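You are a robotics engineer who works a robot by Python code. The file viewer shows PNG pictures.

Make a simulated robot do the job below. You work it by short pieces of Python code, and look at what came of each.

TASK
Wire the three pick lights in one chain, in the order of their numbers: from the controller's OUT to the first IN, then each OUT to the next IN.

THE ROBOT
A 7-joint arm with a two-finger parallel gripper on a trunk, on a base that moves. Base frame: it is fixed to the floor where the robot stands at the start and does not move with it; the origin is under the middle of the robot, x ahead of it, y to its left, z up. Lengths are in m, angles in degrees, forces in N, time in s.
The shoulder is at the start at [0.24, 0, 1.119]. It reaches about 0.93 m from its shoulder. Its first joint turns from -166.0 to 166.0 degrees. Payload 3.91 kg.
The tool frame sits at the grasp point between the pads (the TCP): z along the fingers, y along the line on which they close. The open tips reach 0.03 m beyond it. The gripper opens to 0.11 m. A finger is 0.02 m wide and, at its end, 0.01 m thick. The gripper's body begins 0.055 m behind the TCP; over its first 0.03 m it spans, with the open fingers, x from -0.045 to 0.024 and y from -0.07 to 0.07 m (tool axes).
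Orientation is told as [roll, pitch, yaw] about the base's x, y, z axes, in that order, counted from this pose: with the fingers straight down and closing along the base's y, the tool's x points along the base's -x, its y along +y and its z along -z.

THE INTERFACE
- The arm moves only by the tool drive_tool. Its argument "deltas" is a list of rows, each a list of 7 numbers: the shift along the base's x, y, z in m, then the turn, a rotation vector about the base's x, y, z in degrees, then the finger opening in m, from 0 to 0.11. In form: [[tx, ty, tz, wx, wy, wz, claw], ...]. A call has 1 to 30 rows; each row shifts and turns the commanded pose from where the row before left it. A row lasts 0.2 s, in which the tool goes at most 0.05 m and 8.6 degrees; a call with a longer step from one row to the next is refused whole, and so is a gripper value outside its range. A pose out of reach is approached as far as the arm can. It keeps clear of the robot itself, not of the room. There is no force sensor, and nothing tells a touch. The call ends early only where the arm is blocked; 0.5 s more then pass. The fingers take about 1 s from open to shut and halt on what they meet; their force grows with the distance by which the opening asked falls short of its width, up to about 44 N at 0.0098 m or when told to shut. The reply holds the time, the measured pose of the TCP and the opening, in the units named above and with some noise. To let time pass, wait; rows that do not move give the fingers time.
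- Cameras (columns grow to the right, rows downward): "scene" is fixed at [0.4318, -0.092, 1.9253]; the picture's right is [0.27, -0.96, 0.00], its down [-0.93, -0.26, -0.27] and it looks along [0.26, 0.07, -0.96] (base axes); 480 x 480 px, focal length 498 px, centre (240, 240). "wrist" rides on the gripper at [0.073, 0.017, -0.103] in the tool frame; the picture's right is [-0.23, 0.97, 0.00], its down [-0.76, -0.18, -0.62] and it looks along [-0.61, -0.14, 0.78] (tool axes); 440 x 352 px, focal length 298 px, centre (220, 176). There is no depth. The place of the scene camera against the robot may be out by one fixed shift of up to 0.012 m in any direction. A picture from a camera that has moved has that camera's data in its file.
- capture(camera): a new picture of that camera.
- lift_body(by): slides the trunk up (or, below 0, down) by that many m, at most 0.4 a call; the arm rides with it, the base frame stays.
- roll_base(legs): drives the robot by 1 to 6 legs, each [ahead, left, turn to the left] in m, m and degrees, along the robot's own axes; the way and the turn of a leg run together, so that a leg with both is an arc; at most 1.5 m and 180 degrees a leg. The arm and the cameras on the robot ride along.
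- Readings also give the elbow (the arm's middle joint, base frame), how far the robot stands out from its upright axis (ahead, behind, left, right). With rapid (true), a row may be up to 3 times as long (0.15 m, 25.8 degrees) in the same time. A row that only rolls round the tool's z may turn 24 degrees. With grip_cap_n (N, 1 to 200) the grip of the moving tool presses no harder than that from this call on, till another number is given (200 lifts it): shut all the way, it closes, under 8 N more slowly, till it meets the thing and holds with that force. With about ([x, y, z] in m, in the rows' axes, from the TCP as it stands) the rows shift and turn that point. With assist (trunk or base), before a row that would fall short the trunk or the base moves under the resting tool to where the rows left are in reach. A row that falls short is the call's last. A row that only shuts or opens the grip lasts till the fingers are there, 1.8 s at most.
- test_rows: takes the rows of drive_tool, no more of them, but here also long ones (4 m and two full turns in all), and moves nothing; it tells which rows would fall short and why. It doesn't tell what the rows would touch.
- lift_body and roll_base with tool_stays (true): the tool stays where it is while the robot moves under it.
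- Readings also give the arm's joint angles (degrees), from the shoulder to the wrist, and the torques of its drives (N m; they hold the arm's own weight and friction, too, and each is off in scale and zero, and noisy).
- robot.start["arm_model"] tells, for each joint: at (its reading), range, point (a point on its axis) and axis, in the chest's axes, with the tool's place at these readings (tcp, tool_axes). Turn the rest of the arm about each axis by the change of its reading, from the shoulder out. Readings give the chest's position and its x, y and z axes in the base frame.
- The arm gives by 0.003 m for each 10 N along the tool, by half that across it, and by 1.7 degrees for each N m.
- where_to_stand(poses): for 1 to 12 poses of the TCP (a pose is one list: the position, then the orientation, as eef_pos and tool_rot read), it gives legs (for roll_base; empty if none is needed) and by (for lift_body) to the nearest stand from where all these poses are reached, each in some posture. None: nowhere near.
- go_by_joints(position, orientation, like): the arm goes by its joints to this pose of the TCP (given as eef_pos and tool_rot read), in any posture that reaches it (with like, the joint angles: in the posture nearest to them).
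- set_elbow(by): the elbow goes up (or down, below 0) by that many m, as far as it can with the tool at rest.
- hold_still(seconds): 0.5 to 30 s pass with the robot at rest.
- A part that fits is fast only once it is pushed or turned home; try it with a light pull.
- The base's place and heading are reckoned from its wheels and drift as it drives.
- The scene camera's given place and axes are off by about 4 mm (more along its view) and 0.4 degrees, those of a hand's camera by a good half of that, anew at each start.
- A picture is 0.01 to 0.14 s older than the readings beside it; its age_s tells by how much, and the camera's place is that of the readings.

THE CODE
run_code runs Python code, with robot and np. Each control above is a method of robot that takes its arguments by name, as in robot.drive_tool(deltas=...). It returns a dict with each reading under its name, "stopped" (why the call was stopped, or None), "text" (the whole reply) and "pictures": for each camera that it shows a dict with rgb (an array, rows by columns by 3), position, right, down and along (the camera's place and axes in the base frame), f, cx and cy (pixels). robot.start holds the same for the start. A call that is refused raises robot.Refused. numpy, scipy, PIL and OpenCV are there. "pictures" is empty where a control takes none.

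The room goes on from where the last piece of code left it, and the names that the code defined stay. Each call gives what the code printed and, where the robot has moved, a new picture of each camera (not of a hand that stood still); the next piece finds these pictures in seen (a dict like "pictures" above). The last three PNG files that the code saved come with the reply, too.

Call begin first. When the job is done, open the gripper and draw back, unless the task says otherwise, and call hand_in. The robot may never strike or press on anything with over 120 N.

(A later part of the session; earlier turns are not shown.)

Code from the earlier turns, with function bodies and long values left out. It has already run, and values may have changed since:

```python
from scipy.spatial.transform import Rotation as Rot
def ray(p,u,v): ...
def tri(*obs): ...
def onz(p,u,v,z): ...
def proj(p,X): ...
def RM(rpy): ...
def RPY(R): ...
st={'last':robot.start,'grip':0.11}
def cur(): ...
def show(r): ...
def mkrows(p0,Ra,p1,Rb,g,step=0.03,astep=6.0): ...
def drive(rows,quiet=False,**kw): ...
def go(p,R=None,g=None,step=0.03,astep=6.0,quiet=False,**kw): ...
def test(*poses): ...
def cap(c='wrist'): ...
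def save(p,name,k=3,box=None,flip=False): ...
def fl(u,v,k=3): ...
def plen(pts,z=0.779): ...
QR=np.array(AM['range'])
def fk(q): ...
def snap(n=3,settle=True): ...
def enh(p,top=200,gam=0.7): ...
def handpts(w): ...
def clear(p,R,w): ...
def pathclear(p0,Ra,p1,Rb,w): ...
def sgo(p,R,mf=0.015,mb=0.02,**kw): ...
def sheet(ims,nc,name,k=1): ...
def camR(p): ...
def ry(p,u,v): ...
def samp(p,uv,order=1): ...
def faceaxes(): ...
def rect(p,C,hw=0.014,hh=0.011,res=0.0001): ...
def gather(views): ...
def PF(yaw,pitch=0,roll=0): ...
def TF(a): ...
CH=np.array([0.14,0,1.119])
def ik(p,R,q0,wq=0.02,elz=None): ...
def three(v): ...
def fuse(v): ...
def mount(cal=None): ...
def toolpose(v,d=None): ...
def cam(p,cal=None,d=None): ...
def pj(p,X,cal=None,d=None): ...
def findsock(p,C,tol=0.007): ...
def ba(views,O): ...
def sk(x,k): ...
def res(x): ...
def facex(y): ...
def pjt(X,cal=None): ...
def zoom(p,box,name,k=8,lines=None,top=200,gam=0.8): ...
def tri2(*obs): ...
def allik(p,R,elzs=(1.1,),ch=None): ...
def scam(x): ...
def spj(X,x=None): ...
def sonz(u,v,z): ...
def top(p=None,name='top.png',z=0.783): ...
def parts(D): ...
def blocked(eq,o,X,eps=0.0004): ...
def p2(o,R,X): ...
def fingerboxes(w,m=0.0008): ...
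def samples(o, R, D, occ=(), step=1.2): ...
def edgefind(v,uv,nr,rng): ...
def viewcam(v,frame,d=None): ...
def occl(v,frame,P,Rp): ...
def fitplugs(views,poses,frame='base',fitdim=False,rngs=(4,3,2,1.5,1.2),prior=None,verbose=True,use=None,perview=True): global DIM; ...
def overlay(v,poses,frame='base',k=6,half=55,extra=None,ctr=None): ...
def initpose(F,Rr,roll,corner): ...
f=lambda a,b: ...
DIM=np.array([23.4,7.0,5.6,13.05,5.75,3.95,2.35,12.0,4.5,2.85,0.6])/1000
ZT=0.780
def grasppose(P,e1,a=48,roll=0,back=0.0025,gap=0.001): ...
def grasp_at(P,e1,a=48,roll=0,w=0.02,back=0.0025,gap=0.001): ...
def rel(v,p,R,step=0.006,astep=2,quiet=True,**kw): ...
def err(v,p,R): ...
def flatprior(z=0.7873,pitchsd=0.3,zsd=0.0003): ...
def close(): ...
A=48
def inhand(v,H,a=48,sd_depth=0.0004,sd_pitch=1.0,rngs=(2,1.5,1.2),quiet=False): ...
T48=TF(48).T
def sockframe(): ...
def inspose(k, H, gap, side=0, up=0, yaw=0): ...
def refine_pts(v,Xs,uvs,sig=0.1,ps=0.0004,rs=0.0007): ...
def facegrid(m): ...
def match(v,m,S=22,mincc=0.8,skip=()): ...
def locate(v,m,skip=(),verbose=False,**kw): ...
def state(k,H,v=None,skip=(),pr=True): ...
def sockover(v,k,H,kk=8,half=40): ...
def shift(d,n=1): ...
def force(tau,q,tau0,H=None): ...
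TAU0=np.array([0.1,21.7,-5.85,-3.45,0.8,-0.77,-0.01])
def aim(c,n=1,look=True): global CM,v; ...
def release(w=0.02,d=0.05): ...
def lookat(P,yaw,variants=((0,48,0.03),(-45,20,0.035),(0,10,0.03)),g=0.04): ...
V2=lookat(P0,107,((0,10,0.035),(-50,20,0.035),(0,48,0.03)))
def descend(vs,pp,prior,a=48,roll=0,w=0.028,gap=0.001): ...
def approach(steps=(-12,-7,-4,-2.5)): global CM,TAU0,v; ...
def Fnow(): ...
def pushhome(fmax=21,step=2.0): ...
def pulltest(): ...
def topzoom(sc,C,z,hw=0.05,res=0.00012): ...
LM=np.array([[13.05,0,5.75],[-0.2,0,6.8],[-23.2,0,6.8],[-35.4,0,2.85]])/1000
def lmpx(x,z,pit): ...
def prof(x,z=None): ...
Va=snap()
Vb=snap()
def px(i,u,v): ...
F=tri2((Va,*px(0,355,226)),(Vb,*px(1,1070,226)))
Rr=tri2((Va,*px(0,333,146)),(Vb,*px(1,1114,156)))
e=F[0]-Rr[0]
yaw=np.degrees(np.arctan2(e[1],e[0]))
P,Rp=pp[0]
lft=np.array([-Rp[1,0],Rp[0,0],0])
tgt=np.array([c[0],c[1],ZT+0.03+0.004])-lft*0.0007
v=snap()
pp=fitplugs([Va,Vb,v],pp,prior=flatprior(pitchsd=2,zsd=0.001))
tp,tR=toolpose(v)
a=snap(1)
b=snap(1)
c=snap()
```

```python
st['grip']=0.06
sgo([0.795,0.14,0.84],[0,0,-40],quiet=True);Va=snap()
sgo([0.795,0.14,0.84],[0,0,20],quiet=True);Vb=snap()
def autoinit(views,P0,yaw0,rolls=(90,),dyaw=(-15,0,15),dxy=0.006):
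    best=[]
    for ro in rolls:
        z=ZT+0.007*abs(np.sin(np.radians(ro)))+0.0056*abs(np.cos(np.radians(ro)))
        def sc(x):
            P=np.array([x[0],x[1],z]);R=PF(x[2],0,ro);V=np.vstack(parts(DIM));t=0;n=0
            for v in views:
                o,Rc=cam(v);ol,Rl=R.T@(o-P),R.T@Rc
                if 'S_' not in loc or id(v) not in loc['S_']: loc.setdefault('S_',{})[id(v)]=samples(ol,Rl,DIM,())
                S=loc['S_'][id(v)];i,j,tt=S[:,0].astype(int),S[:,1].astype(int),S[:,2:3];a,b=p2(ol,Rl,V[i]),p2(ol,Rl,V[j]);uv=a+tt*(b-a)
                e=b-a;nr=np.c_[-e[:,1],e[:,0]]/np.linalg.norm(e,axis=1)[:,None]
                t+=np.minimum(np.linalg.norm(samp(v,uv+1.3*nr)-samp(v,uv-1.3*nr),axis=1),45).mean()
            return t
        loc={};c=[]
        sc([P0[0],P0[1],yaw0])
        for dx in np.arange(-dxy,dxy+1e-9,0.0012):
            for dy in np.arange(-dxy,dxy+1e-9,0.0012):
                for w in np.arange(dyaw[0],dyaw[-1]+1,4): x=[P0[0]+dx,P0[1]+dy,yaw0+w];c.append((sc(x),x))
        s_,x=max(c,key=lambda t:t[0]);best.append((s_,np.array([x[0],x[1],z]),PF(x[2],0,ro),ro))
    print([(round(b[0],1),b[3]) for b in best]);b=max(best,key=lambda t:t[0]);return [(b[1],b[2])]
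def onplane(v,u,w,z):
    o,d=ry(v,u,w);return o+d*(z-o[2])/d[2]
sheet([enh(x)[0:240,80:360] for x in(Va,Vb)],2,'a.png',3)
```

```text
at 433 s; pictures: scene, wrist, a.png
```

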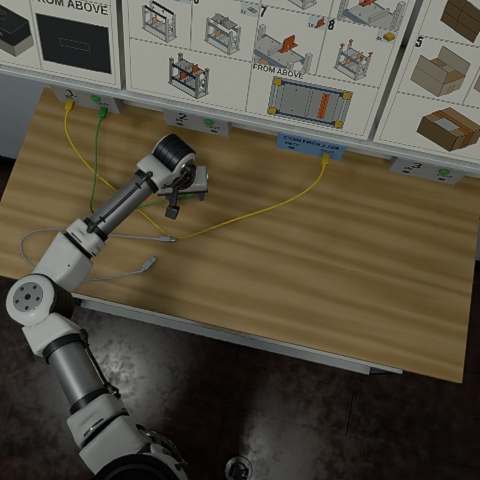

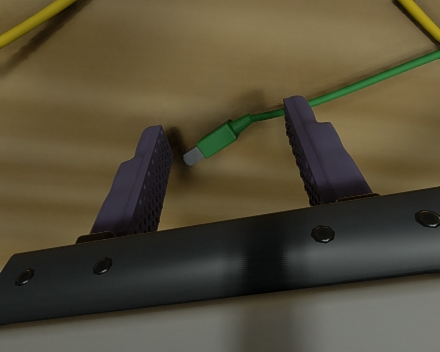

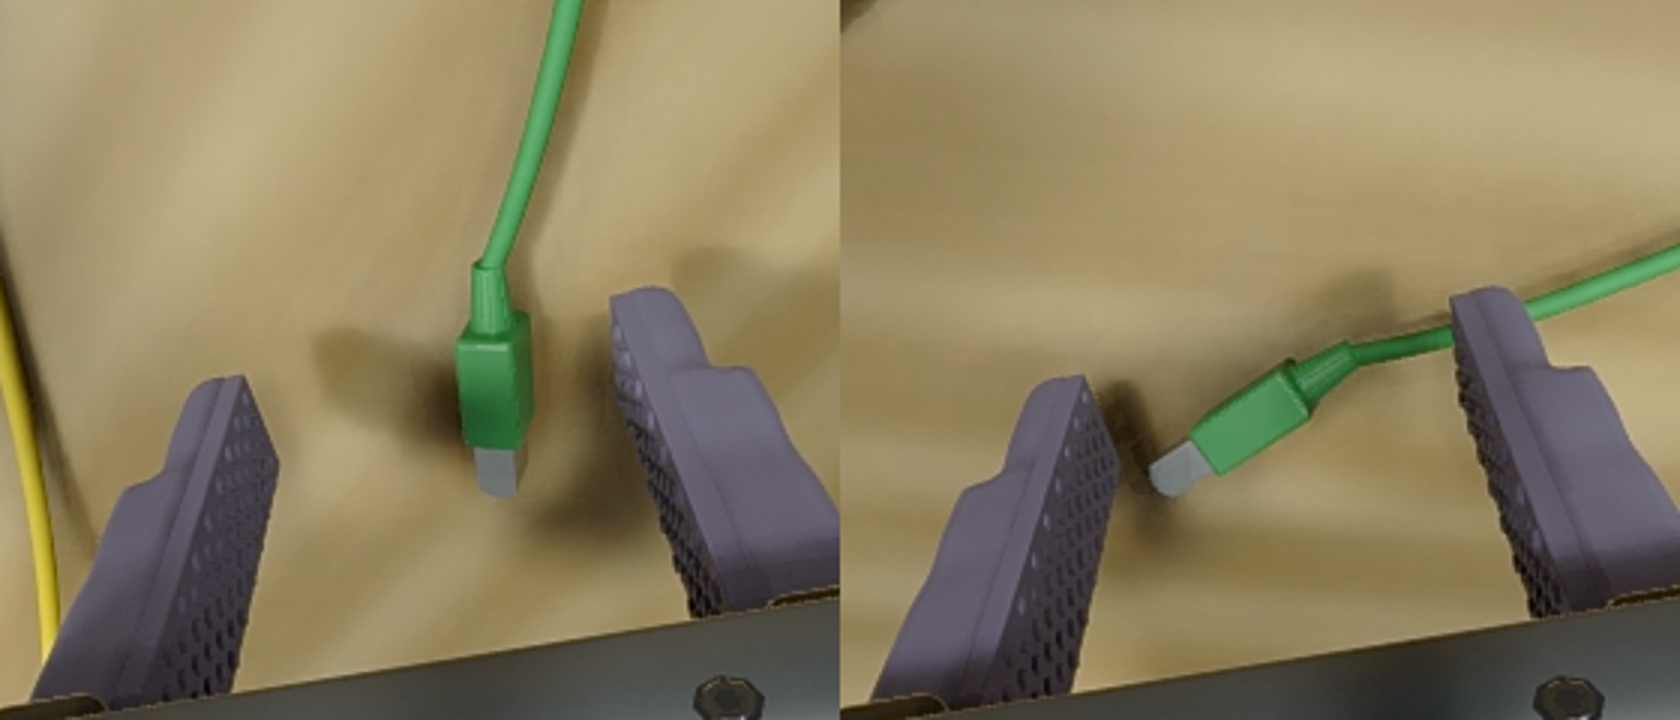

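```python
F=tri2((Va,80+492/3,447/3),(Vb,80+(1205-840)/3,455/3));Rr=tri2((Va,80+488/3,346/3),(Vb,80+(1297-840)/3,398/3));print(F,Rr)
e=F[0]-Rr[0];yaw=np.degrees(np.arctan2(e[1],e[0]));print(yaw)
pp=autoinit([Va,Vb],F[0],yaw,rolls=(60,75,90,105),dyaw=(-8,8),dxy=0.0036)
pp=fitplugs([Va,Vb],pp,rngs=(2,1.5,1.2))
sheet([overlay(x,pp,k=6) for x in (Va,Vb)],2,'a.png')
P,Rp=pp[0];gpos,gR,G=grasp_at(P,Rp[:,0])
HN=(T48@np.array([0.0314,-0.0001,-0.0215]),T48@PF(0,0,90))
QRs=QR.copy();QR[4]=[-400,400];QR[6]=[-400,400]
for nm,(p,R) in {'pick':(gpos,gR),'2in':inspose('2in',HN,0.0),'2out':inspose('2out',HN,0.0)}.items():
    for ez in(0.95,1.0,1.1,1.2,1.28): print(nm,ez,*[np.round(x,2) for x in ik(p,R,np.array([-50,90,110,90,-30,-60,150.]),wq=0.002,elz=ez)])
QR[:]=QRs
```

```text
(array([0.8184, 0.1308, 0.796 ]), [0.06, 0.06]) (array([0.8037, 0.1472, 0.7956]), [0.27, 0.27])
-48.159143463417294
[(np.float64(42.0), 60), (np.float64(46.2), 75), (np.float64(47.5), 90), (np.float64(63.4), 105)]
P [820.3737 131.6948 789.5681] rpy [108.8  -0.2 -46.2] sd [0.45 0.33 0.68] [0.68 0.67 0.3 ]
cost 12.6 n 29.1
pick 0.95 [-79.29  61.86  88.65  91.63 -93.39 -53.98 224.63] 0.0 [0.33 0.31 0.95]
pick 1.0 [ -78.7    71.44   97.77   91.63 -104.    -44.49  226.55] 0.0 [0.34 0.33 1.  ]
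pick 1.1 [ -73.36   89.31  115.21   91.63 -134.93  -28.15  241.98] 0.0 [0.37 0.34 1.1 ]
pick 1.2 [ -59.94  107.01  139.03   91.64 -203.43  -23.57  293.12] 0.0 [0.44 0.29 1.2 ]
pick 1.28 [ -54.54  110.87  147.     91.66 -221.12  -26.99  305.78] 0.07 [0.46 0.27 1.22]
2in 0.95 [-53.83  62.8   97.99  91.58  28.11 -85.42 173.6 ] 0.0 [0.46 0.24 0.95]
2in 1.0 [-51.58  72.32 106.64  91.58  19.   -89.32 164.66] 0.0 [0.48 0.25 1.  ]
2in 1.1 [-42.91  90.18 124.85  91.58  -0.85 -92.48 145.11] 0.0 [0.52 0.22 1.1 ]
2in 1.2 [-28.11 104.5  147.    91.58 -21.27 -88.51 125.03] 0.03 [0.56 0.15 1.18]
2in 1.28 [-28.12 104.53 147.    91.61 -21.29 -88.48 125.02] 0.14 [0.56 0.15 1.18]
2out 0.95 [-44.06  62.74  97.38  90.37  27.07 -93.78 173.6 ] 0.0 [0.49 0.2  0.95]
2out 1.0 [-41.89  72.28 106.27  90.37  16.46 -97.4  164.5 ] 0.0 [0.52 0.2  1.  ]
2out 1.1 [-33.26  90.18 124.92  90.37  -6.43 -99.15 144.55] 0.0 [0.56 0.17 1.1 ]
2out 1.2 [-18.77 104.2  147.    90.37 -28.74 -93.03 125.33] 0.03 [0.58 0.1  1.18]
2out 1.28 [-18.77 104.23 147.    90.4  -28.76 -93.01 125.33] 0.14 [0.58 0.1  1.18]
at 433 s; pictures: a.png
```

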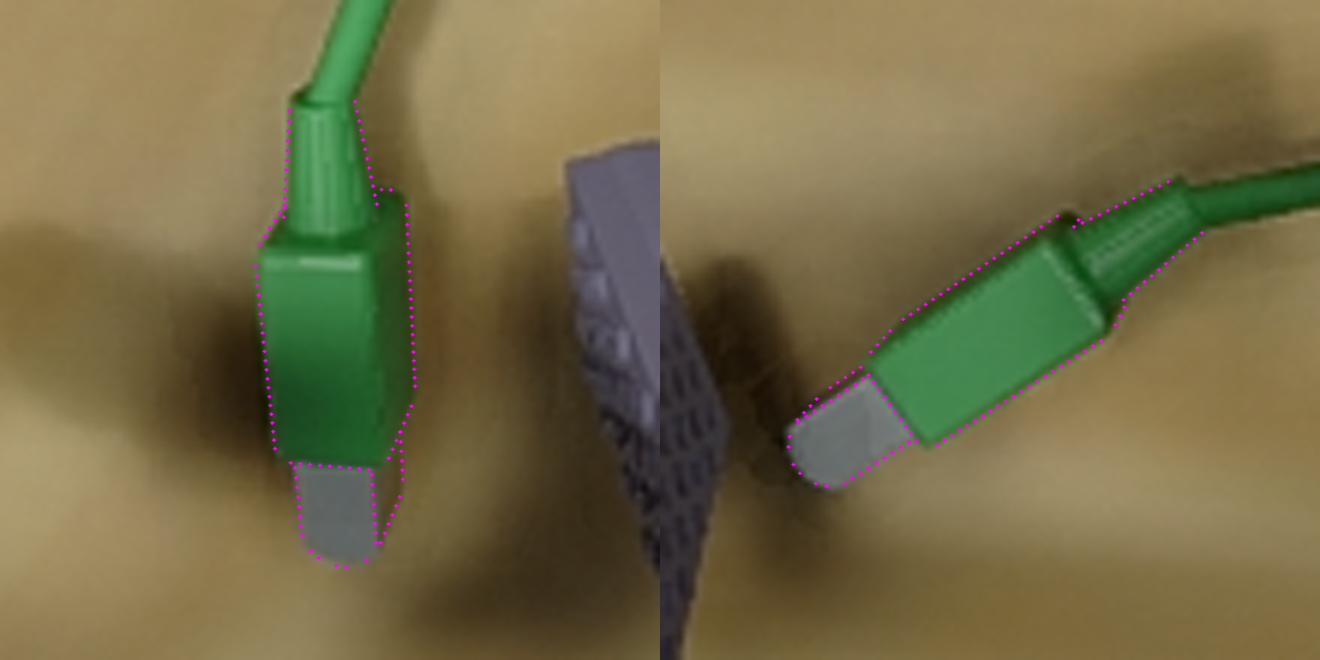

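```python
def trace(ws,q0,ez=1.1,n=4,dy=0):
    q=np.array(q0,float);Q=[];E=0;off=np.array([0,dy,0])
    for (p0,Ra),(p1,Rb) in zip(ws[:-1],ws[1:]):
        rv=Rot.from_matrix(Rb@Ra.T).as_rotvec()
        for t in np.linspace(0,1,n+1)[(1 if Q else 0):]:
            q,e,el=ik(np.array(p0)+(np.array(p1)-p0)*t-off,Rot.from_rotvec(rv*t).as_matrix()@Ra,q,wq=0.01,elz=ez);Q.append(q);E=max(E,e)
    Q=np.array(Q);return Q,E
wsG=[(gpos,gR),(np.array([0.82,0.16,0.90]),PF(-20,0,20)@TF(48)),inspose('2in',HN,0.025),inspose('2in',HN,-0.013)]
gq,gRq,_=grasp_at(np.array([0.695,0.152,0.787]),PF(-85)[:,0])
wsY=[(gq,gRq),(np.array([0.72,0.15,0.90]),PF(-60,0,0)@TF(48)),(np.array([0.80,0.10,0.90]),PF(-20,0,30)@TF(48)),inspose('2out',HN,0.025),inspose('2out',HN,-0.013)]
for nm,ws in(('green',wsG),('grey',wsY)):
  for dy in(0,0.25):
    for q0 in allik(ws[0][0]-[0,dy,0],ws[0][1]):
        Q,E=trace(ws,q0,dy=dy)
        print(nm,dy,'err',round(E,1),Q[0].round(0),'->',Q[-1].round(0),'margin',np.minimum(Q-QR[:,0],QR[:,1]-Q).min(0).round(0),'minj6',np.abs(Q[:,5]).min().round(0))
```

```text
green 0 err 0.6 [ -73.   89.  115.   92. -135.  -28. -118.] -> [ -51.   46.   78.   89.   43.  -74. -172.] margin [83. 35. 32. 34. 29. 37.  0.] minj6 24.0
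green 0 err 0.3 [-73.  89. 115.  92.  45.  28.  62.] -> [-32. 100. 140.  89. 164.  89. -49.] margin [ 86.  20.   6.  34.   0.  22. 110.] minj6 24.0
green 0 err 0.0 [  13.   89. -115.   92.   51.  -96.  -48.] -> [  36.   90. -125.   89.  -75.  -36.   78.] margin [119.  34.  22.  34.  89.  19.  94.] minj6 26.0
green 0 err 0.6 [  13.   89. -115.   92. -129.   96.  132.] -> [  36.   90. -125.   89.  -75.  -36.   78.] margin [111.  34.  22.  34.   0.  19.  37.] minj6 0.0
green 0.25 err 0.0 [-52.  89. 116. 107. -58. -19. 151.] -> [  -9.   90.  127.   77.  -21. -105.  143.] margin [111.  34.  20.  30. 106.   3.  21.] minj6 19.0
green 0.25 err 0.0 [-52.  89. 116. 107. 122.  19. -29.] -> [ -9.  90. 127.  77. 159. 105. -37.] margin [111.  34.  20.  30.   4.   3. 114.] minj6 19.0
green 0.25 err 0.0 [  49.   89. -116.  107.   36.  -85.  -61.] -> [  56.   90. -127.   77.   60.   43.  -59.] margin [ 91.  34.  20.  30. 104.  30.  91.] minj6 9.0
green 0.25 err 0.0 [  49.   89. -116.  107. -144.   85.  119.] -> [  56.   90. -127.   77. -120.  -43.  121.] margin [91. 34. 20. 30. 15. 30. 51.] minj6 9.0
grey 0 err 0.5 [ -77.   89.  116.   85. -145.  -64.  -78.] -> [ -41.   45.   76.   87.   45.  -82. -172.] margin [77. 35. 31. 26. 19. 28.  0.] minj6 34.0
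grey 0 err 0.2 [-77.  89. 116.  85.  35.  64. 102.] -> [-27.  96. 133.  87. 164.  96. -43.] margin [77. 25. 13. 26.  0. 14. 70.] minj6 34.0
grey 0 err 0.1 [   2.   89. -116.   85.   82. -111.  -12.] -> [  44.   90. -125.   87.  -90.  -35.   92.] margin [109.  30.  22.  26.  74.   0.  80.] minj6 20.0
grey 0 err 0.4 [   2.   89. -116.   85.  -98.  111.  168.] -> [  44.   90. -125.   87.  -90.  -35.   92.] margin [102.  30.  22.  26.   0.   0.   4.] minj6 12.0
grey 0.25 err 86.1 [ -62.   89.  116.  108. -132.  -35. -108.] -> [  -5.   67.   93.   66. -164.  107.  -12.] margin [99.  0.  0. 23.  0.  1.  0.] minj6 13.0
grey 0.25 err 0.0 [-62.  89. 116. 108.  48.  35.  72.] -> [  5.  91. 132.  66. 149. 104. -38.] margin [ 99.  33.  15.  23.   8.   4. 100.] minj6 31.0
grey 0.25 err 0.0 [  40.   89. -116.  108.   61. -110.  -24.] -> [  56.   91. -132.   66.   55.   53.  -48.] margin [ 83.  32.  15.  22. 103.   4.  84.] minj6 7.0
grey 0.25 err 0.1 [  40.   89. -116.  108. -119.  110.  156.] -> [  56.   91. -132.   66. -125.  -53.  132.] margin [83. 31. 15. 23.  0.  4. 16.] minj6 7.0
at 433 s; pictures: none, as the robot has not moved
```

```python
HOPS=np.array([[-70,90,75,120,-70,-100,-45],[-48,78,40,128,-45,-108,-45],[-10,70,0,128,0,-108,-45],[28,78,-40,128,45,-108,-45],[45,90,-75,120,65,-100,-45.]])
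for qa,qb in zip(HOPS[:-1],HOPS[1:]):
    for t in(0,0.5,1):
        p,R,pts,_=fk(qa+(qb-qa)*t);print((p+CH).round(2),'z',R[:,2].round(2),'el',(pts[3]+CH).round(2),'wr',(pts[5]+CH).round(2),np.round(clear(p+CH,R,0.06),2))
```

```text
[0.72 0.13 1.03] z [ 0.37  0.27 -0.89] el [0.4  0.33 1.13] wr [0.64 0.08 1.21] [0.12 0.1 ]
[0.75 0.06 1.15] z [ 0.7   0.16 -0.7 ] el [0.45 0.29 1.1 ] wr [0.6  0.02 1.29] [0.07 0.11]
[0.73 0.03 1.25] z [ 0.89  0.06 -0.44] el [0.5  0.25 1.07] wr [0.55 0.01 1.34] [0.08 0.14]
[0.73 0.03 1.25] z [ 0.89  0.06 -0.44] el [0.5  0.25 1.07] wr [0.55 0.01 1.34] [0.08 0.14]
[0.72 0.03 1.36] z [ 0.99  0.04 -0.09] el [0.56 0.16 1.05] wr [0.51 0.02 1.38] [0.1  0.18]
[0.71 0.08 1.38] z [ 0.98  0.17 -0.  ] el [0.59 0.06 1.03] wr [0.51 0.05 1.38] [0.1  0.18]
[0.71 0.08 1.38] z [ 0.98  0.17 -0.  ] el [0.59 0.06 1.03] wr [0.51 0.05 1.38] [0.1  0.18]
[0.7  0.14 1.36] z [ 0.95  0.3  -0.09] el [ 0.59 -0.04  1.05] wr [0.5  0.08 1.38] [0.11 0.18]
[0.71 0.14 1.25] z [ 0.86  0.25 -0.44] el [ 0.57 -0.15  1.07] wr [0.53 0.09 1.34] [0.09 0.14]
[0.71 0.14 1.25] z [ 0.86  0.25 -0.44] el [ 0.57 -0.15  1.07] wr [0.53 0.09 1.34] [0.09 0.14]
[0.73 0.14 1.15] z [ 0.74  0.1  -0.67] el [ 0.55 -0.19  1.1 ] wr [0.58 0.12 1.29] [0.06 0.1 ]
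[0.74 0.08 1.04] z [ 0.52 -0.11 -0.85] el [ 0.52 -0.23  1.13] wr [0.64 0.1  1.21] [0.1  0.06]
at 433 s; pictures: none, as the robot has not moved
```

```python
HOPS[:,3]+=7
sgo([0.74,0.13,0.86],[0,0,10],quiet=True)
p,R,_,_=fk(HOPS[0]);print(p+CH)
sgo([0.68,0.12,0.93],[0,-10,5],quiet=True);sgo(p+CH,R)
for q in HOPS[1:]:
    p,R,_,_=fk(q)
    r=robot.go_by_joints(position=list(map(float,p+CH)),orientation=list(map(float,RPY(R))),like=list(map(float,q)));st['last']=r;show(r)
    if r['stopped']: break
```

```text
[0.6951 0.0983 1.0281]
t 437.0 pos [0.6957, 0.099, 1.0288] rot [18.3, -22.0, -11.2] w 0.0602 stop None
   q [-71.4, 94.8, 77.9, 127.0, -72.8, -94.5, -46.4] tau [0.08, 13.05, -8.94, -1.3, 0.44, 0.13, -0.02] elbow [0.3865, 0.3277, 1.1606] chest [0.14, -0.001, 1.122]
t 438.3 pos [0.6997, -0.0003, 1.2501] rot [13.4, -67.1, -13.6] w 0.0602 stop None
   q [-70.6, 103.2, 53.8, 134.6, -61.7, -81.1, -64.8] tau [-0.29, 11.1, -8.21, -3.43, 1.02, 0.5, 0.1] elbow [0.3837, 0.3163, 1.2201] chest [0.1411, 0.0007, 1.1171]
Traceback (most recent call last):
  File "code87", line 8, in <module>
    r=robot.go_by_joints(position=list(map(float,p+CH)),orientation=list(map(float,RPY(R))),like=list(map(float,q)));st['last']=r;show(r)
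Refused: it found no way there; nothing moved
at 438 s; pictures: scene, wrist
```

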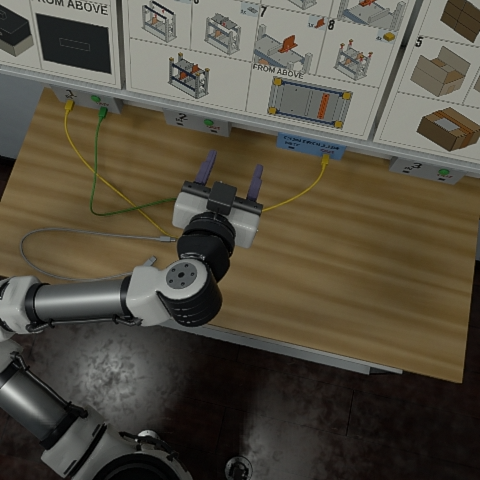

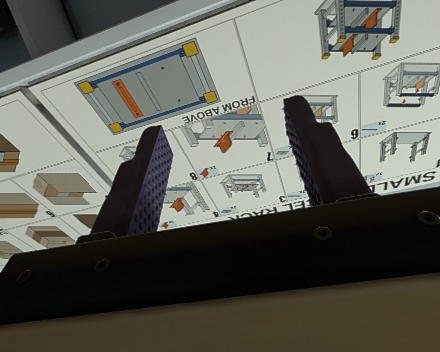

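```python
def gbj(p,R,q):
    try:
        r=robot.go_by_joints(position=list(map(float,p)),orientation=list(map(float,RPY(R))),like=list(map(float,q)));st['last']=r;show(r);return True
    except robot.Refused as e: print('refused',e);return False
p=np.array([0.68,0.05,1.30]);R=RM([0,-75,0])
q,e,el=ik(p,R,np.array([55,100,-50,134,60,-80,50.]),wq=0.002,elz=1.2);print(q,e,el)
ok=gbj(p,R,q)
```

```text
[ 55.9259  99.1199 -46.5928 135.0713  53.3376 -95.9894  69.2692] 5.365574197865139e-05 [ 0.4582 -0.2769  1.2   ]
refused it found no way there; nothing moved
at 438 s; pictures: scene, wrist
```

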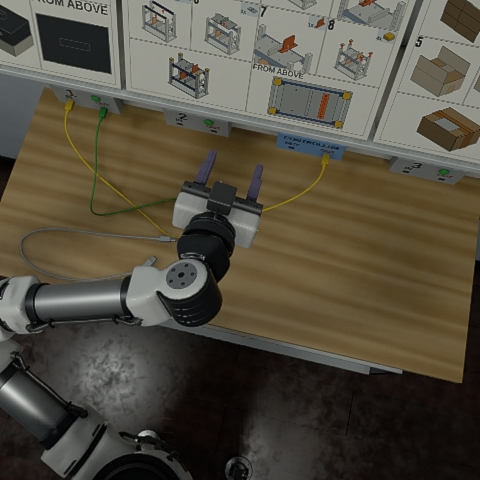

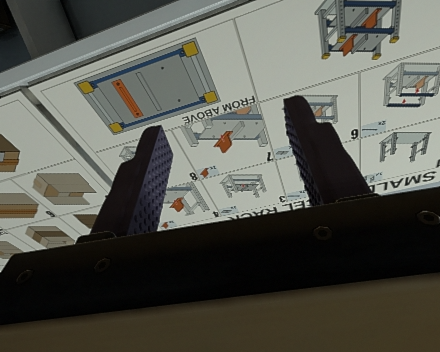

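```python
sgo([0.71,0.0,1.33],[0,-88,0])
r=robot.set_elbow(by=-0.25);st['last']=r;show(r);print(r['text'][:300])
```

```text
t 439.6 pos [0.7093, -0.0008, 1.331] rot [7.2, -88.4, -7.0] w 0.0602 stop None
   q [-69.6, 101.2, 51.9, 134.7, -42.4, -76.0, -71.7] tau [-0.36, 12.47, -8.34, -3.78, 0.93, 0.44, 0.06] elbow [0.3873, 0.317, 1.2116] chest [0.141, 0.0004, 1.1202]
t 442.0 pos [0.7096, -0.0003, 1.3312] rot [6.4, -88.2, -6.3] w 0.0602 stop None
   q [-9.6, 62.7, 8.1, 134.6, -6.3, -108.0, -8.8] tau [-0.86, 16.01, -1.46, 0.01, 0.22, 1.24, -0.03] elbow [0.571, 0.0514, 0.9866] chest [0.141, 0.0006, 1.12]
time_s: 442.0
eef_pos: [0.7096, -0.0003, 1.3312]
tool_rot: [6.4, -88.2, -6.3]
gripper_width: 0.0602
joint angles: [-9.6, 62.7, 8.1, 134.6, -6.3, -108.0, -8.8]
joint torques: [-0.86, 16.01, -1.46, 0.01, 0.22, 1.24, -0.03]
elbow: [0.571, 0.0514, 0.9866]
out of reach, approached as far as the arm can:
at 442 s; pictures: scene, wrist
```

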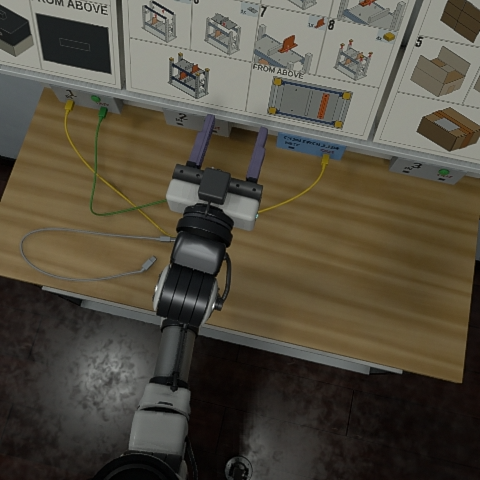

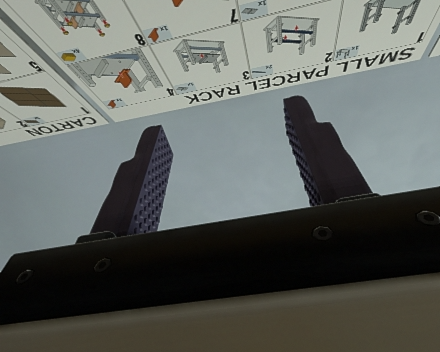

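```python
p0,Ra=cur()
sgo([0.70,0.14,1.32],[0,-88,0])
if st['last']['joint angles'][2]<-3:
    r=robot.set_elbow(by=0.17);st['last']=r;show(r)
```

```text
t 443.5 pos [0.7007, 0.1394, 1.3203] rot [-10.6, -88.0, 10.7] w 0.0602 stop None
   q [-19.9, 60.1, -8.0, 131.7, -24.5, -105.4, 1.1] tau [0.37, 15.42, 0.14, 1.41, 0.08, 1.16, 0.0] elbow [0.548, 0.1154, 0.9706] chest [0.1411, 0.0002, 1.12]
t 445.6 pos [0.7012, 0.1398, 1.3198] rot [-9.9, -88.0, 9.9] w 0.0602 stop None
   q [29.5, 86.2, -50.5, 133.0, 18.0, -107.8, 58.0] tau [-0.65, 14.59, 6.02, -1.56, -0.74, 0.58, -0.08] elbow [0.5675, -0.1524, 1.1289] chest [0.1407, -0.0004, 1.1319]
at 446 s; pictures: scene, wrist
```

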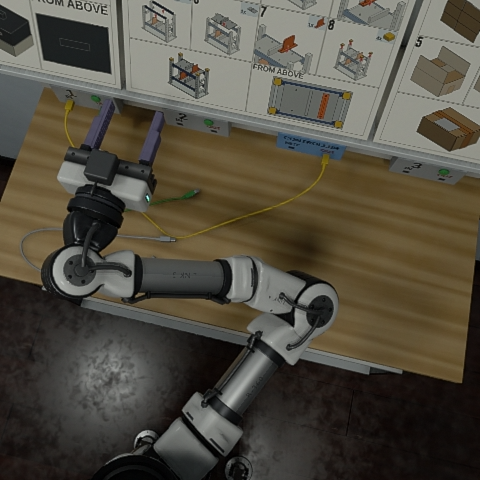

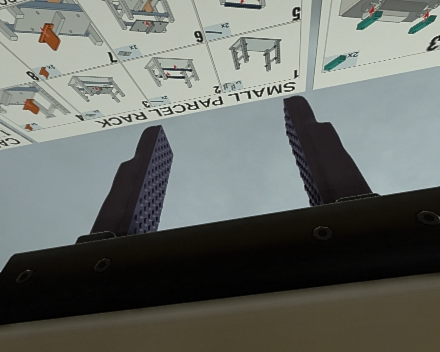

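```python
W=[([0.71,0.14,1.12],RM([0,-50,0])),([0.72,0.14,0.98],RM([0,-20,10])),([0.74,0.15,0.92],RM([0,0,70])),([0.78,0.16,0.87],PF(-46)@TF(20))]
gpos,gR,G=grasp_at(P,Rp[:,0],48,8,0.026)
W.append((gpos+G[:,2]*0.035,gR))
test(*W,(gpos,gR))
st['grip']=0.03
for p,R in W: sgo(p,R)
VG=[Va,Vb,snap()];pp=fitplugs(VG,pp)
sheet([overlay(VG[-1],pp,k=6)],1,'a.png')
```

```text
every row is in reach
t 447.6 pos [0.7093, 0.1421, 1.1209] rot [0.0, -49.8, -0.3] w 0.0302 stop None
   q [36.3, 81.0, -65.5, 131.2, 45.8, -109.3, 74.0] tau [-0.45, 14.46, 7.08, -0.32, -0.7, 0.15, 0.02] elbow [0.5491, -0.1873, 1.1011] chest [0.1392, -0.0006, 1.1423]
t 449.3 pos [0.7203, 0.1373, 0.9779] rot [0.2, -20.1, 10.0] w 0.0302 stop None
   q [40.4, 80.7, -77.8, 117.9, 68.9, -96.2, 62.8] tau [0.32, 13.69, 8.03, 0.79, -0.23, 0.21, -0.06] elbow [0.5335, -0.2064, 1.0801] chest [0.1405, 0.0, 1.1316]
t 452.0 pos [0.7402, 0.1517, 0.9217] rot [-0.3, -0.3, 70.0] w 0.0302 stop None
   q [32.1, 81.2, -83.0, 99.0, 82.0, -98.0, -4.3] tau [0.09, 17.49, 8.36, 1.7, 0.02, -0.14, 0.08] elbow [0.5605, -0.1601, 1.0796] chest [0.1406, 0.0, 1.1316]
t 454.9 pos [0.7795, 0.1595, 0.8698] rot [0.4, 20.1, 134.1] w 0.0302 stop None
   q [24.3, 86.8, -97.0, 94.9, 68.4, -92.9, -62.4] tau [-0.83, 16.59, 8.26, 0.69, -0.46, -0.15, 0.09] elbow [0.5818, -0.1181, 1.104] chest [0.1406, 0.0, 1.1321]
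t 456.3 pos [0.7937, 0.1504, 0.8474] rot [-12.1, 47.2, 124.9] w 0.0302 stop None
   q [18.6, 88.1, -110.1, 99.3, 44.3, -98.0, -43.9] tau [0.91, 17.93, 7.65, 0.0, -0.63, -0.6, 0.07] elbow [0.5899, -0.0848, 1.1065] chest [0.1407, 0.0003, 1.1321]
P [820.1762 131.7455 790.0778] rpy [109.4  -0.1 -46.1] sd [0.37 0.27 0.63] [0.65 0.63 0.28]
cost 25.0 n 46.0
at 457 s; pictures: scene, wrist, a.png
```

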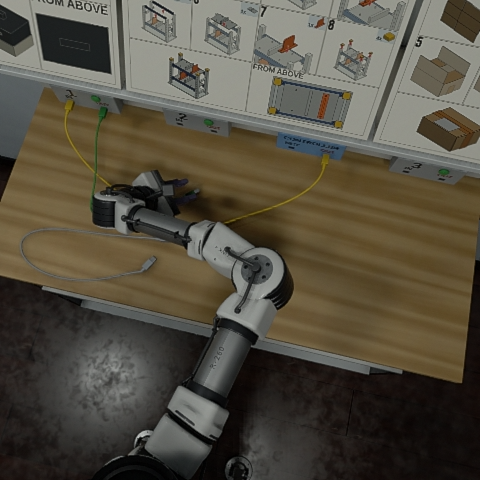

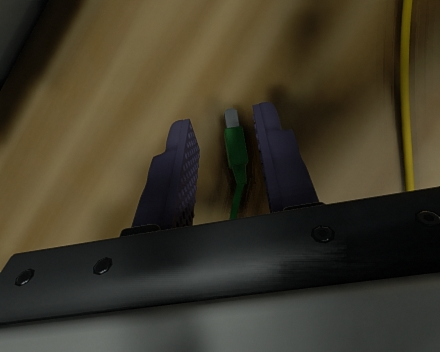

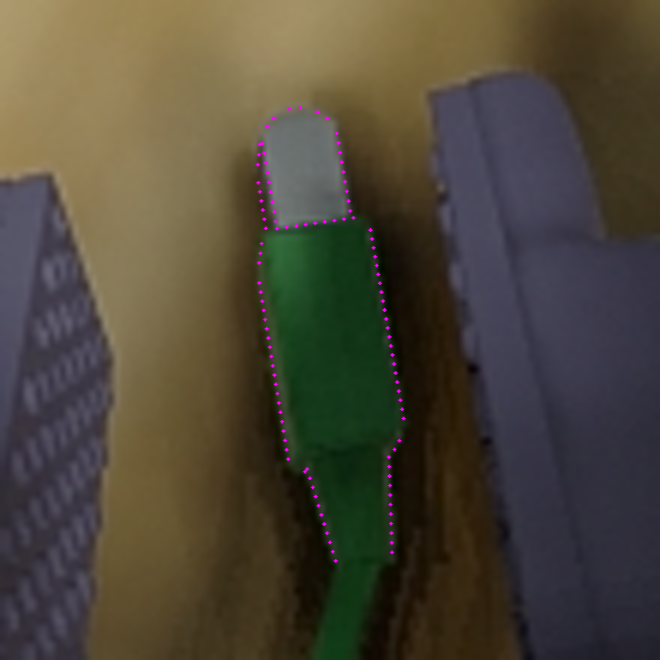

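```python
pp,H0=descend(VG,pp,flatprior(0.7885,1.0,0.0006),48,8,0.024)
close();v5=snap(6);drive([[0,0,0.01,0,0,0,0.0]]*3,quiet=True);v6=snap(6)
def lmover(x,Hg,top=200,k=9):
    L=[]
    for lm,hw in zip(LM,(0.0015,0.005,0.005,0.0025)):
        Xs=np.array([Hg[0],Hg[1],Hg[2]])/1000+np.array([lm+[0,s*hw,0] for s in(-1,1)])@PF(0,Hg[3],0).T
        u=pjt(Xs@T48.T);d=u[1]-u[0];d/=np.linalg.norm(d)
        L+=[[u[0]-d*5,u[0]],[u[1],u[1]+d*5]]
    return zoom(x,(195,75,255,195),None,k,L,top=top,gam=0.55)
g=T48.T@H0[0]*1000;Hg=[g[0],0,g[2],0];print(Hg)
sheet([lmover(V2[-1],[31.35,0,-21.4,0],230)]+[lmover(x,Hg,130) for x in(VG[-1],v6)],3,'a.png')
```

```text
P [820.5194 131.6519 789.2128] rpy [110.6   0.5 -45.6] sd [0.27 0.2  0.4 ] [0.46 0.48 0.2 ]
cost 54.9 n 90.5
err mm [1.06 0.15 0.14] deg [-0.25  0.   -0.05]
H grasp axes [ 30.78  -0.85 -22.42] [102.7   0.7   0.1] [-0.15, 17.8, 7.65, 0.75, -0.58, -0.46, 0.01] [17.2, 85.0, -112.6, 95.7, 41.4, -95.7, -43.6]
t 462.1 pos [0.7966, 0.1516, 0.8105] rot [-11.6, 47.6, 125.7] w 0.0103 stop None
   q [17.2, 85.0, -112.6, 95.7, 41.4, -95.7, -43.6] tau [-0.3, 17.55, 7.62, 0.89, -0.71, -0.55, -0.02] elbow [0.5923, -0.0725, 1.085] chest [0.1398, -0.0002, 1.1312]
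[np.float64(30.777098647427778), 0, np.float64(-22.41565658293395), 0]
at 464 s; pictures: scene, wrist, a.png
```

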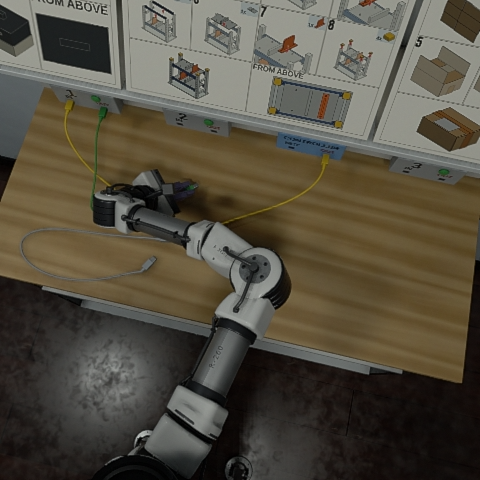

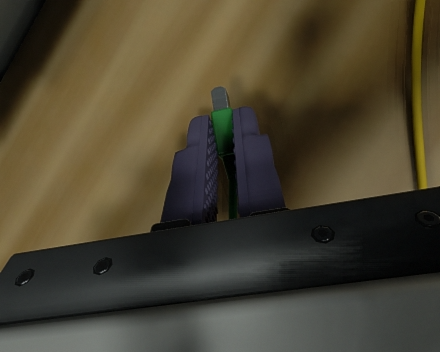

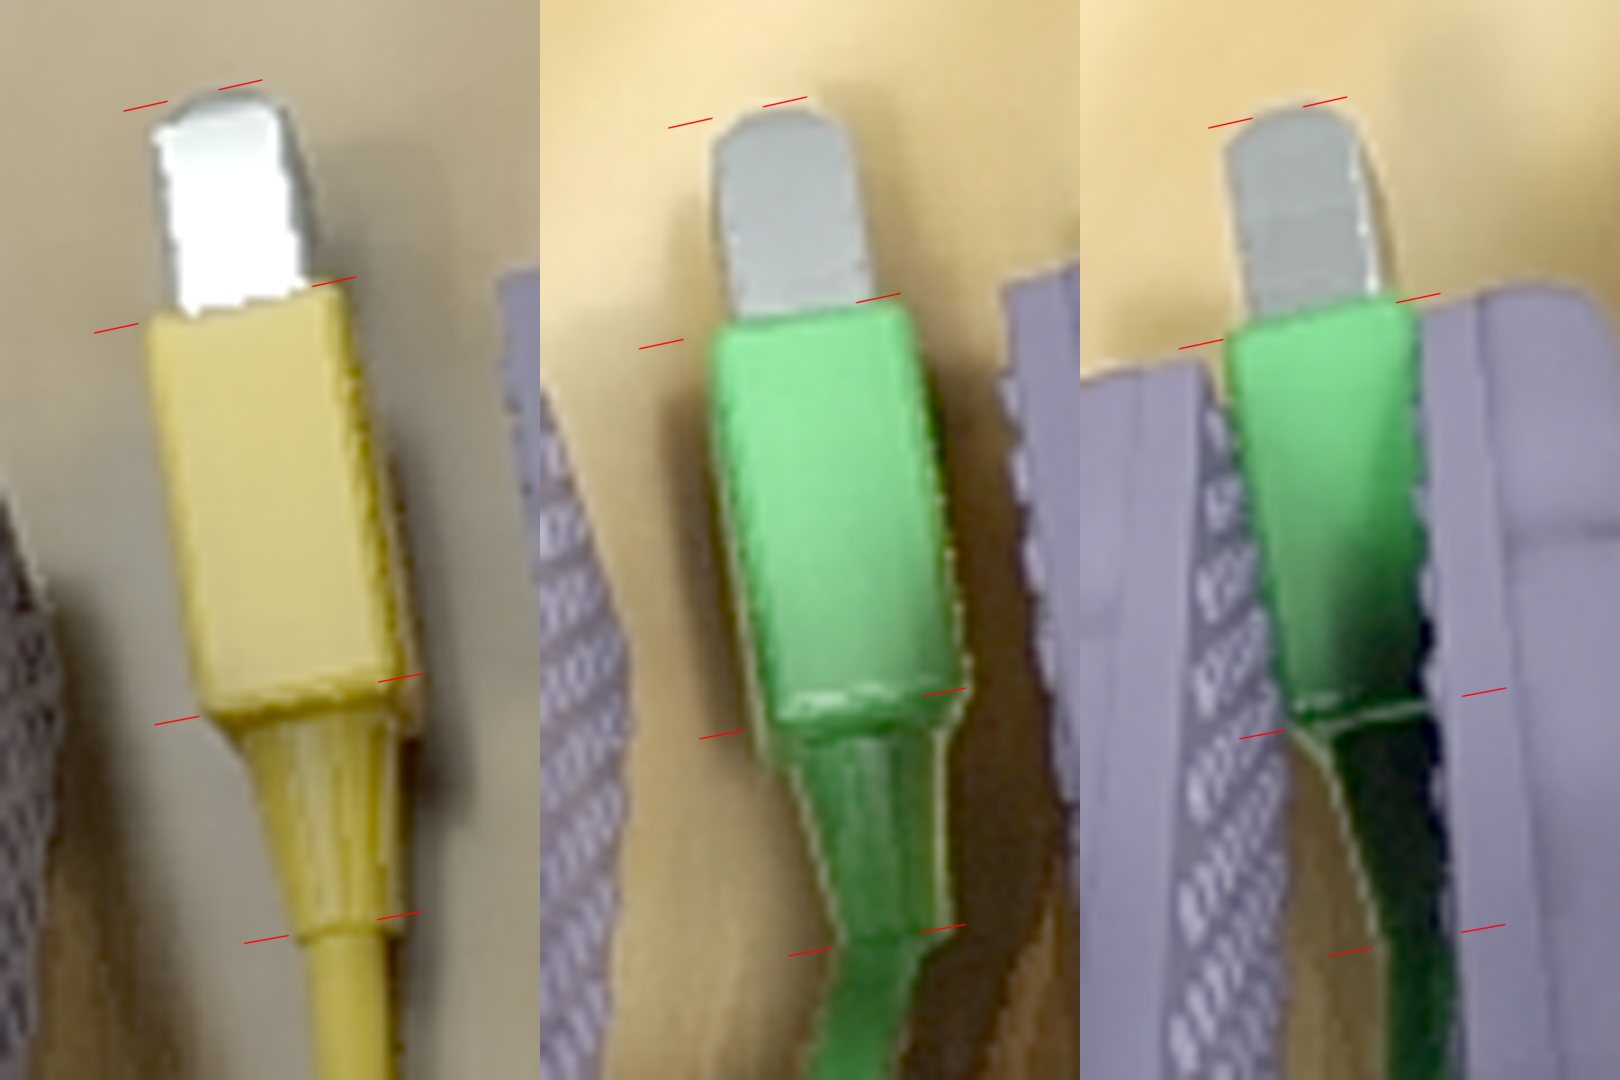

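```python
HH=(T48@np.array([0.031,-0.0002,-0.0225]),T48@PF(0,0,90));h=inhand(v6,HH);K='2in'
W=[([0.80,0.155,0.90],PF(-30,0,20)@TF(A)),([0.83,0.16,0.905],PF(-10,0,55)@TF(A)),inspose(K,HH,0.025)]
test(*W,inspose(K,HH,-0.022))
for p,R in W: sgo(p,R,step=0.012,astep=3)
v=state(K,HH);h=inhand(v,HH);save(enh(v,140),'b.png',2);top()
```

```text
in hand (grasp axes) P [ 31.51  -0.31 -22.66] tip [ 44.56  -0.32 -22.7 ] rpy [90.05  0.17 -0.04]
every row is in reach
t 466.0 pos [0.7989, 0.1563, 0.9019] rot [-28.2, 44.0, 129.4] w 0.0103 stop None
   q [29.4, 92.2, -106.7, 112.5, 35.0, -84.6, -47.4] tau [-0.41, 16.6, 8.09, 0.05, -0.72, -0.33, 0.05] elbow [0.5714, -0.1472, 1.1354] chest [0.1398, -0.0002, 1.1312]
t 469.2 pos [0.8286, 0.1586, 0.9029] rot [-65.2, 25.6, 127.3] w 0.0103 stop None
   q [48.8, 77.9, -105.4, 113.9, 6.0, -42.6, -39.4] tau [0.21, 14.57, 8.8, 3.39, -0.72, 0.13, -0.03] elbow [0.498, -0.2415, 1.0464] chest [0.1399, -0.0003, 1.1313]
t 472.3 pos [0.8674, 0.1663, 0.8952] rot [-90.4, -0.3, 134.6] w 0.0103 stop None
   q [52.5, 53.6, -93.9, 95.2, -3.0, 0.8, -33.3] tau [-0.26, 13.29, 7.52, 5.85, -0.02, 0.72, 0.05] elbow [0.4431, -0.2082, 0.916] chest [0.1398, -0.0002, 1.1313]
tip in/left/up [-24.03   0.77   1.06] rpy [ 0.42 -0.07  0.46] d [-0.22  0.02 -0.35] chi 1.4 tau [0.11, 13.69, 7.24, 5.74, 0.04, 0.69, 0.05] w 0.0103
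in hand (grasp axes) P [ 31.29  -0.34 -22.63] tip [ 44.34  -0.29 -22.58] rpy [89.9  -0.23  0.21]
at 473 s; pictures: scene, wrist, b.png, top.png
```

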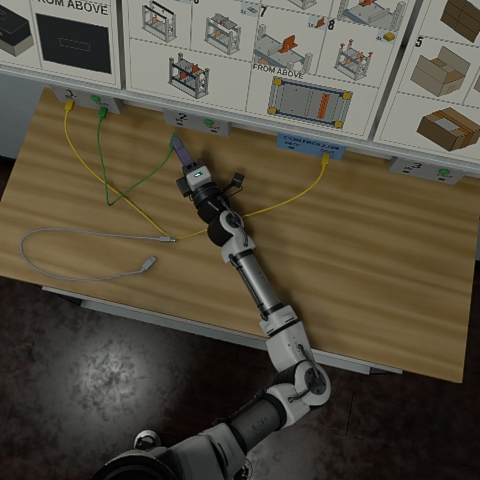

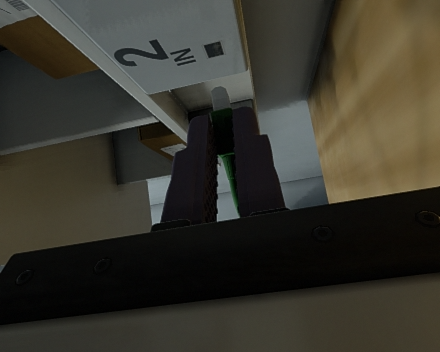

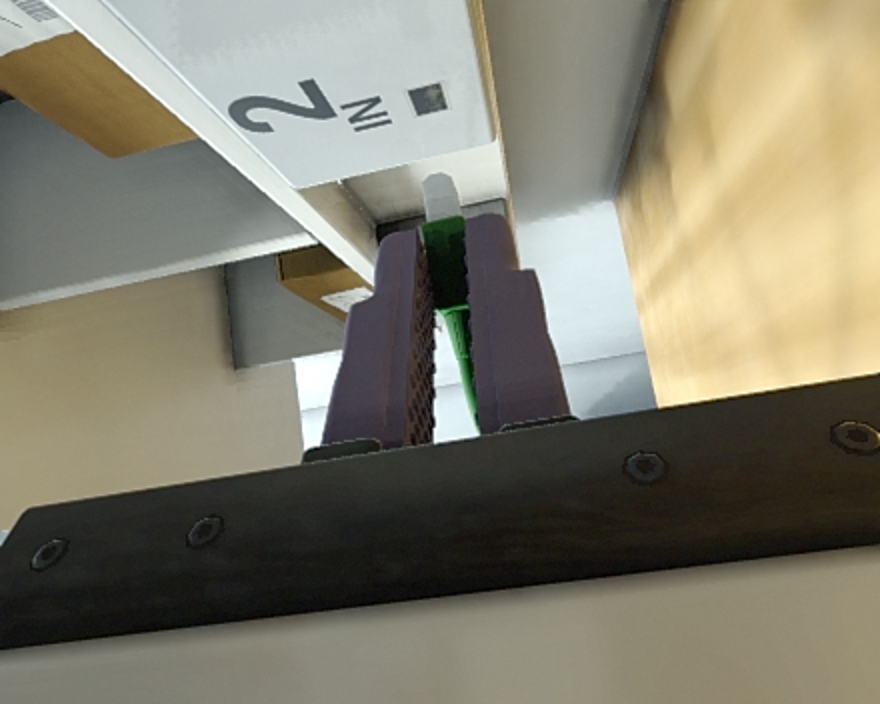

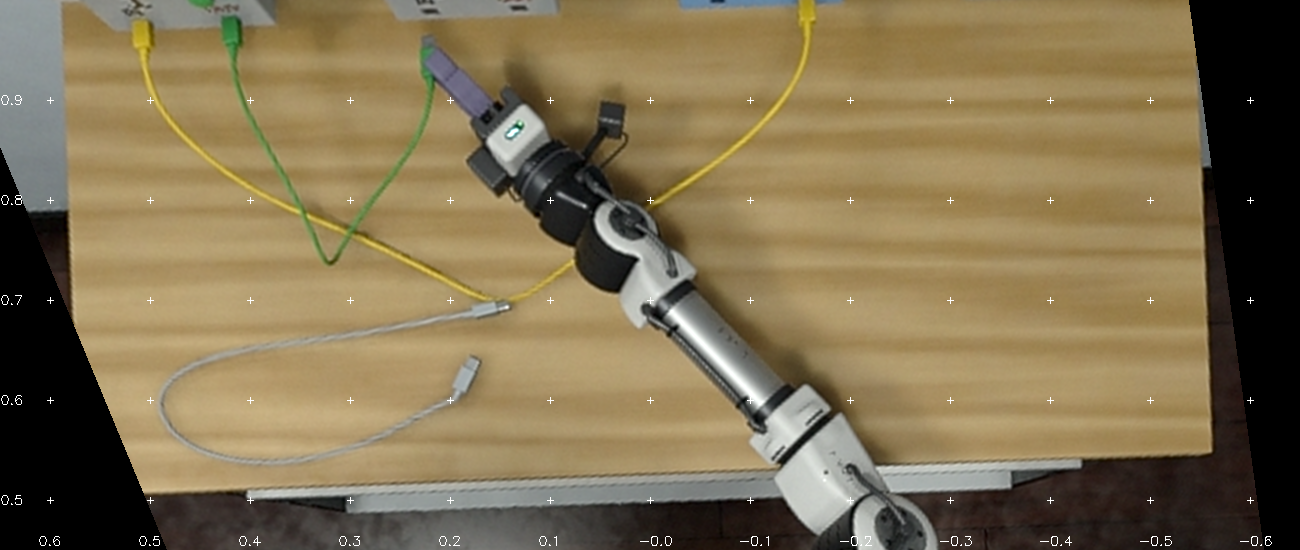

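```python
r=robot.set_elbow(by=0.14);st['last']=r;show(r)
HH=(T48@np.array([0.0313,-0.0003,-0.0225]),T48@PF(0,0,90))
v=state(K,HH)
```

```text
t 475.6 pos [0.8676, 0.1661, 0.8948] rot [-90.3, -0.1, 134.5] w 0.0103 stop None
   q [44.5, 80.3, -117.0, 95.0, 101.4, 28.1, -111.9] tau [0.42, 16.45, 8.19, 1.51, -0.26, 0.99, 0.08] elbow [0.5124, -0.2231, 1.0587] chest [0.1401, -0.0003, 1.1326]
tip in/left/up [-23.62   0.8    0.94] rpy [ 0.43 -0.07  0.46] d [-0.11 -0.16 -0.19] chi 1.1 tau [-0.27, 15.83, 8.89, 1.63, -0.27, 0.98, 0.1] w 0.0103
at 476 s; pictures: scene, wrist
```

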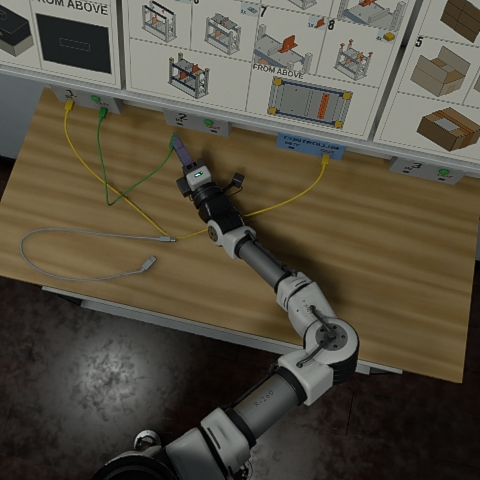

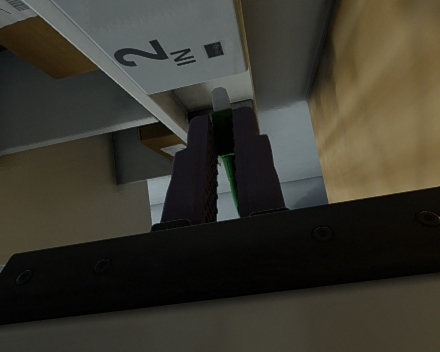

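```python
approach()
ims=[]
for d in(-0.5,1.5,3.5):
    aim([d,0,0],2);ims.append(zoom(v,(200,70,245,115),None,12,top=160))
    if Fnow()[0]<-7: break
sheet(ims,3,'a.png');print(v['q'],force(v['tau'],v['q'],TAU0))
```

```text
aim [-12.   0.   0.] tip in/left/up [-12.3   -0.48  -0.69] rpy [ 0.4  -0.07  0.45] d [ 0.16 -0.3  -0.07] chi 1.5 tau [-0.17, 16.15, 8.35, 1.38, -0.18, 1.14, 0.06] w 0.0103
aim [-7.  0.  0.] tip in/left/up [-6.25  0.2  -0.28] rpy [ 0.36 -0.04  0.44] d [ 0.02 -0.19  0.59] chi 4.5 tau [0.1, 16.56, 8.6, 1.51, -0.23, 1.19, 0.0] w 0.0103
aim [-4.  0.  0.] tip in/left/up [-4.02 -0.16 -0.23] rpy [ 0.43 -0.08  0.46] d [ 0.05  0.3  -0.21] chi 1.8 tau [-0.1, 16.81, 8.33, 1.23, -0.09, 1.13, -0.02] w 0.0103
aim [-2.5  0.   0. ] tip in/left/up [-2.62  0.29 -0.09] rpy [ 0.39 -0.1   0.46] d [-0.06  0.04  0.27] chi 0.8 tau [0.13, 16.62, 8.83, 1.06, -0.12, 1.1, 0.09] w 0.0102
CM [-2.4169  0.1135 -0.1016] TAU0 [-0.0867 16.97    8.6333  1.3067 -0.1283  1.1     0.0167]
aim [-0.5  0.   0. ] tip in/left/up [-1.25 -0.97  0.75] rpy [ 0.42 -0.07  0.43] d [-0.22  0.29  0.55] chi 4.6 tau [-0.36, 16.52, 8.34, 1.59, -0.13, 1.07, 0.03] w 0.0102
      F on plug [0.5 0.  0.1]
aim [1.5 0.  0. ] tip in/left/up [ 1.19 -0.54  0.93] rpy [ 0.4  -0.07  0.42] d [-0.14  0.    0.29] chi 0.9 tau [-1.98, 16.37, 9.29, 1.56, -0.2, 1.12, -0.02] w 0.0102
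      F on plug [-2.7 -3.1 -0.2]
aim [3.5 0.  0. ] tip in/left/up [ 1.65 -1.22  0.23] rpy [0.33 0.18 0.46] d [0.19 0.08 1.04] chi 10.2 tau [-0.23, 18.75, 10.56, 1.27, -0.2, 1.69, 0.02] w 0.0102
      F on plug [-1.6 -0.9 -2.5]
[42.3, 81.0, -115.5, 90.5, 97.9, 26.3, -105.9] (array([-1.6312, -0.856 , -2.4638]), array([0.9891, 0.7155, 0.2089]))
at 486 s; pictures: scene, wrist, a.png
```

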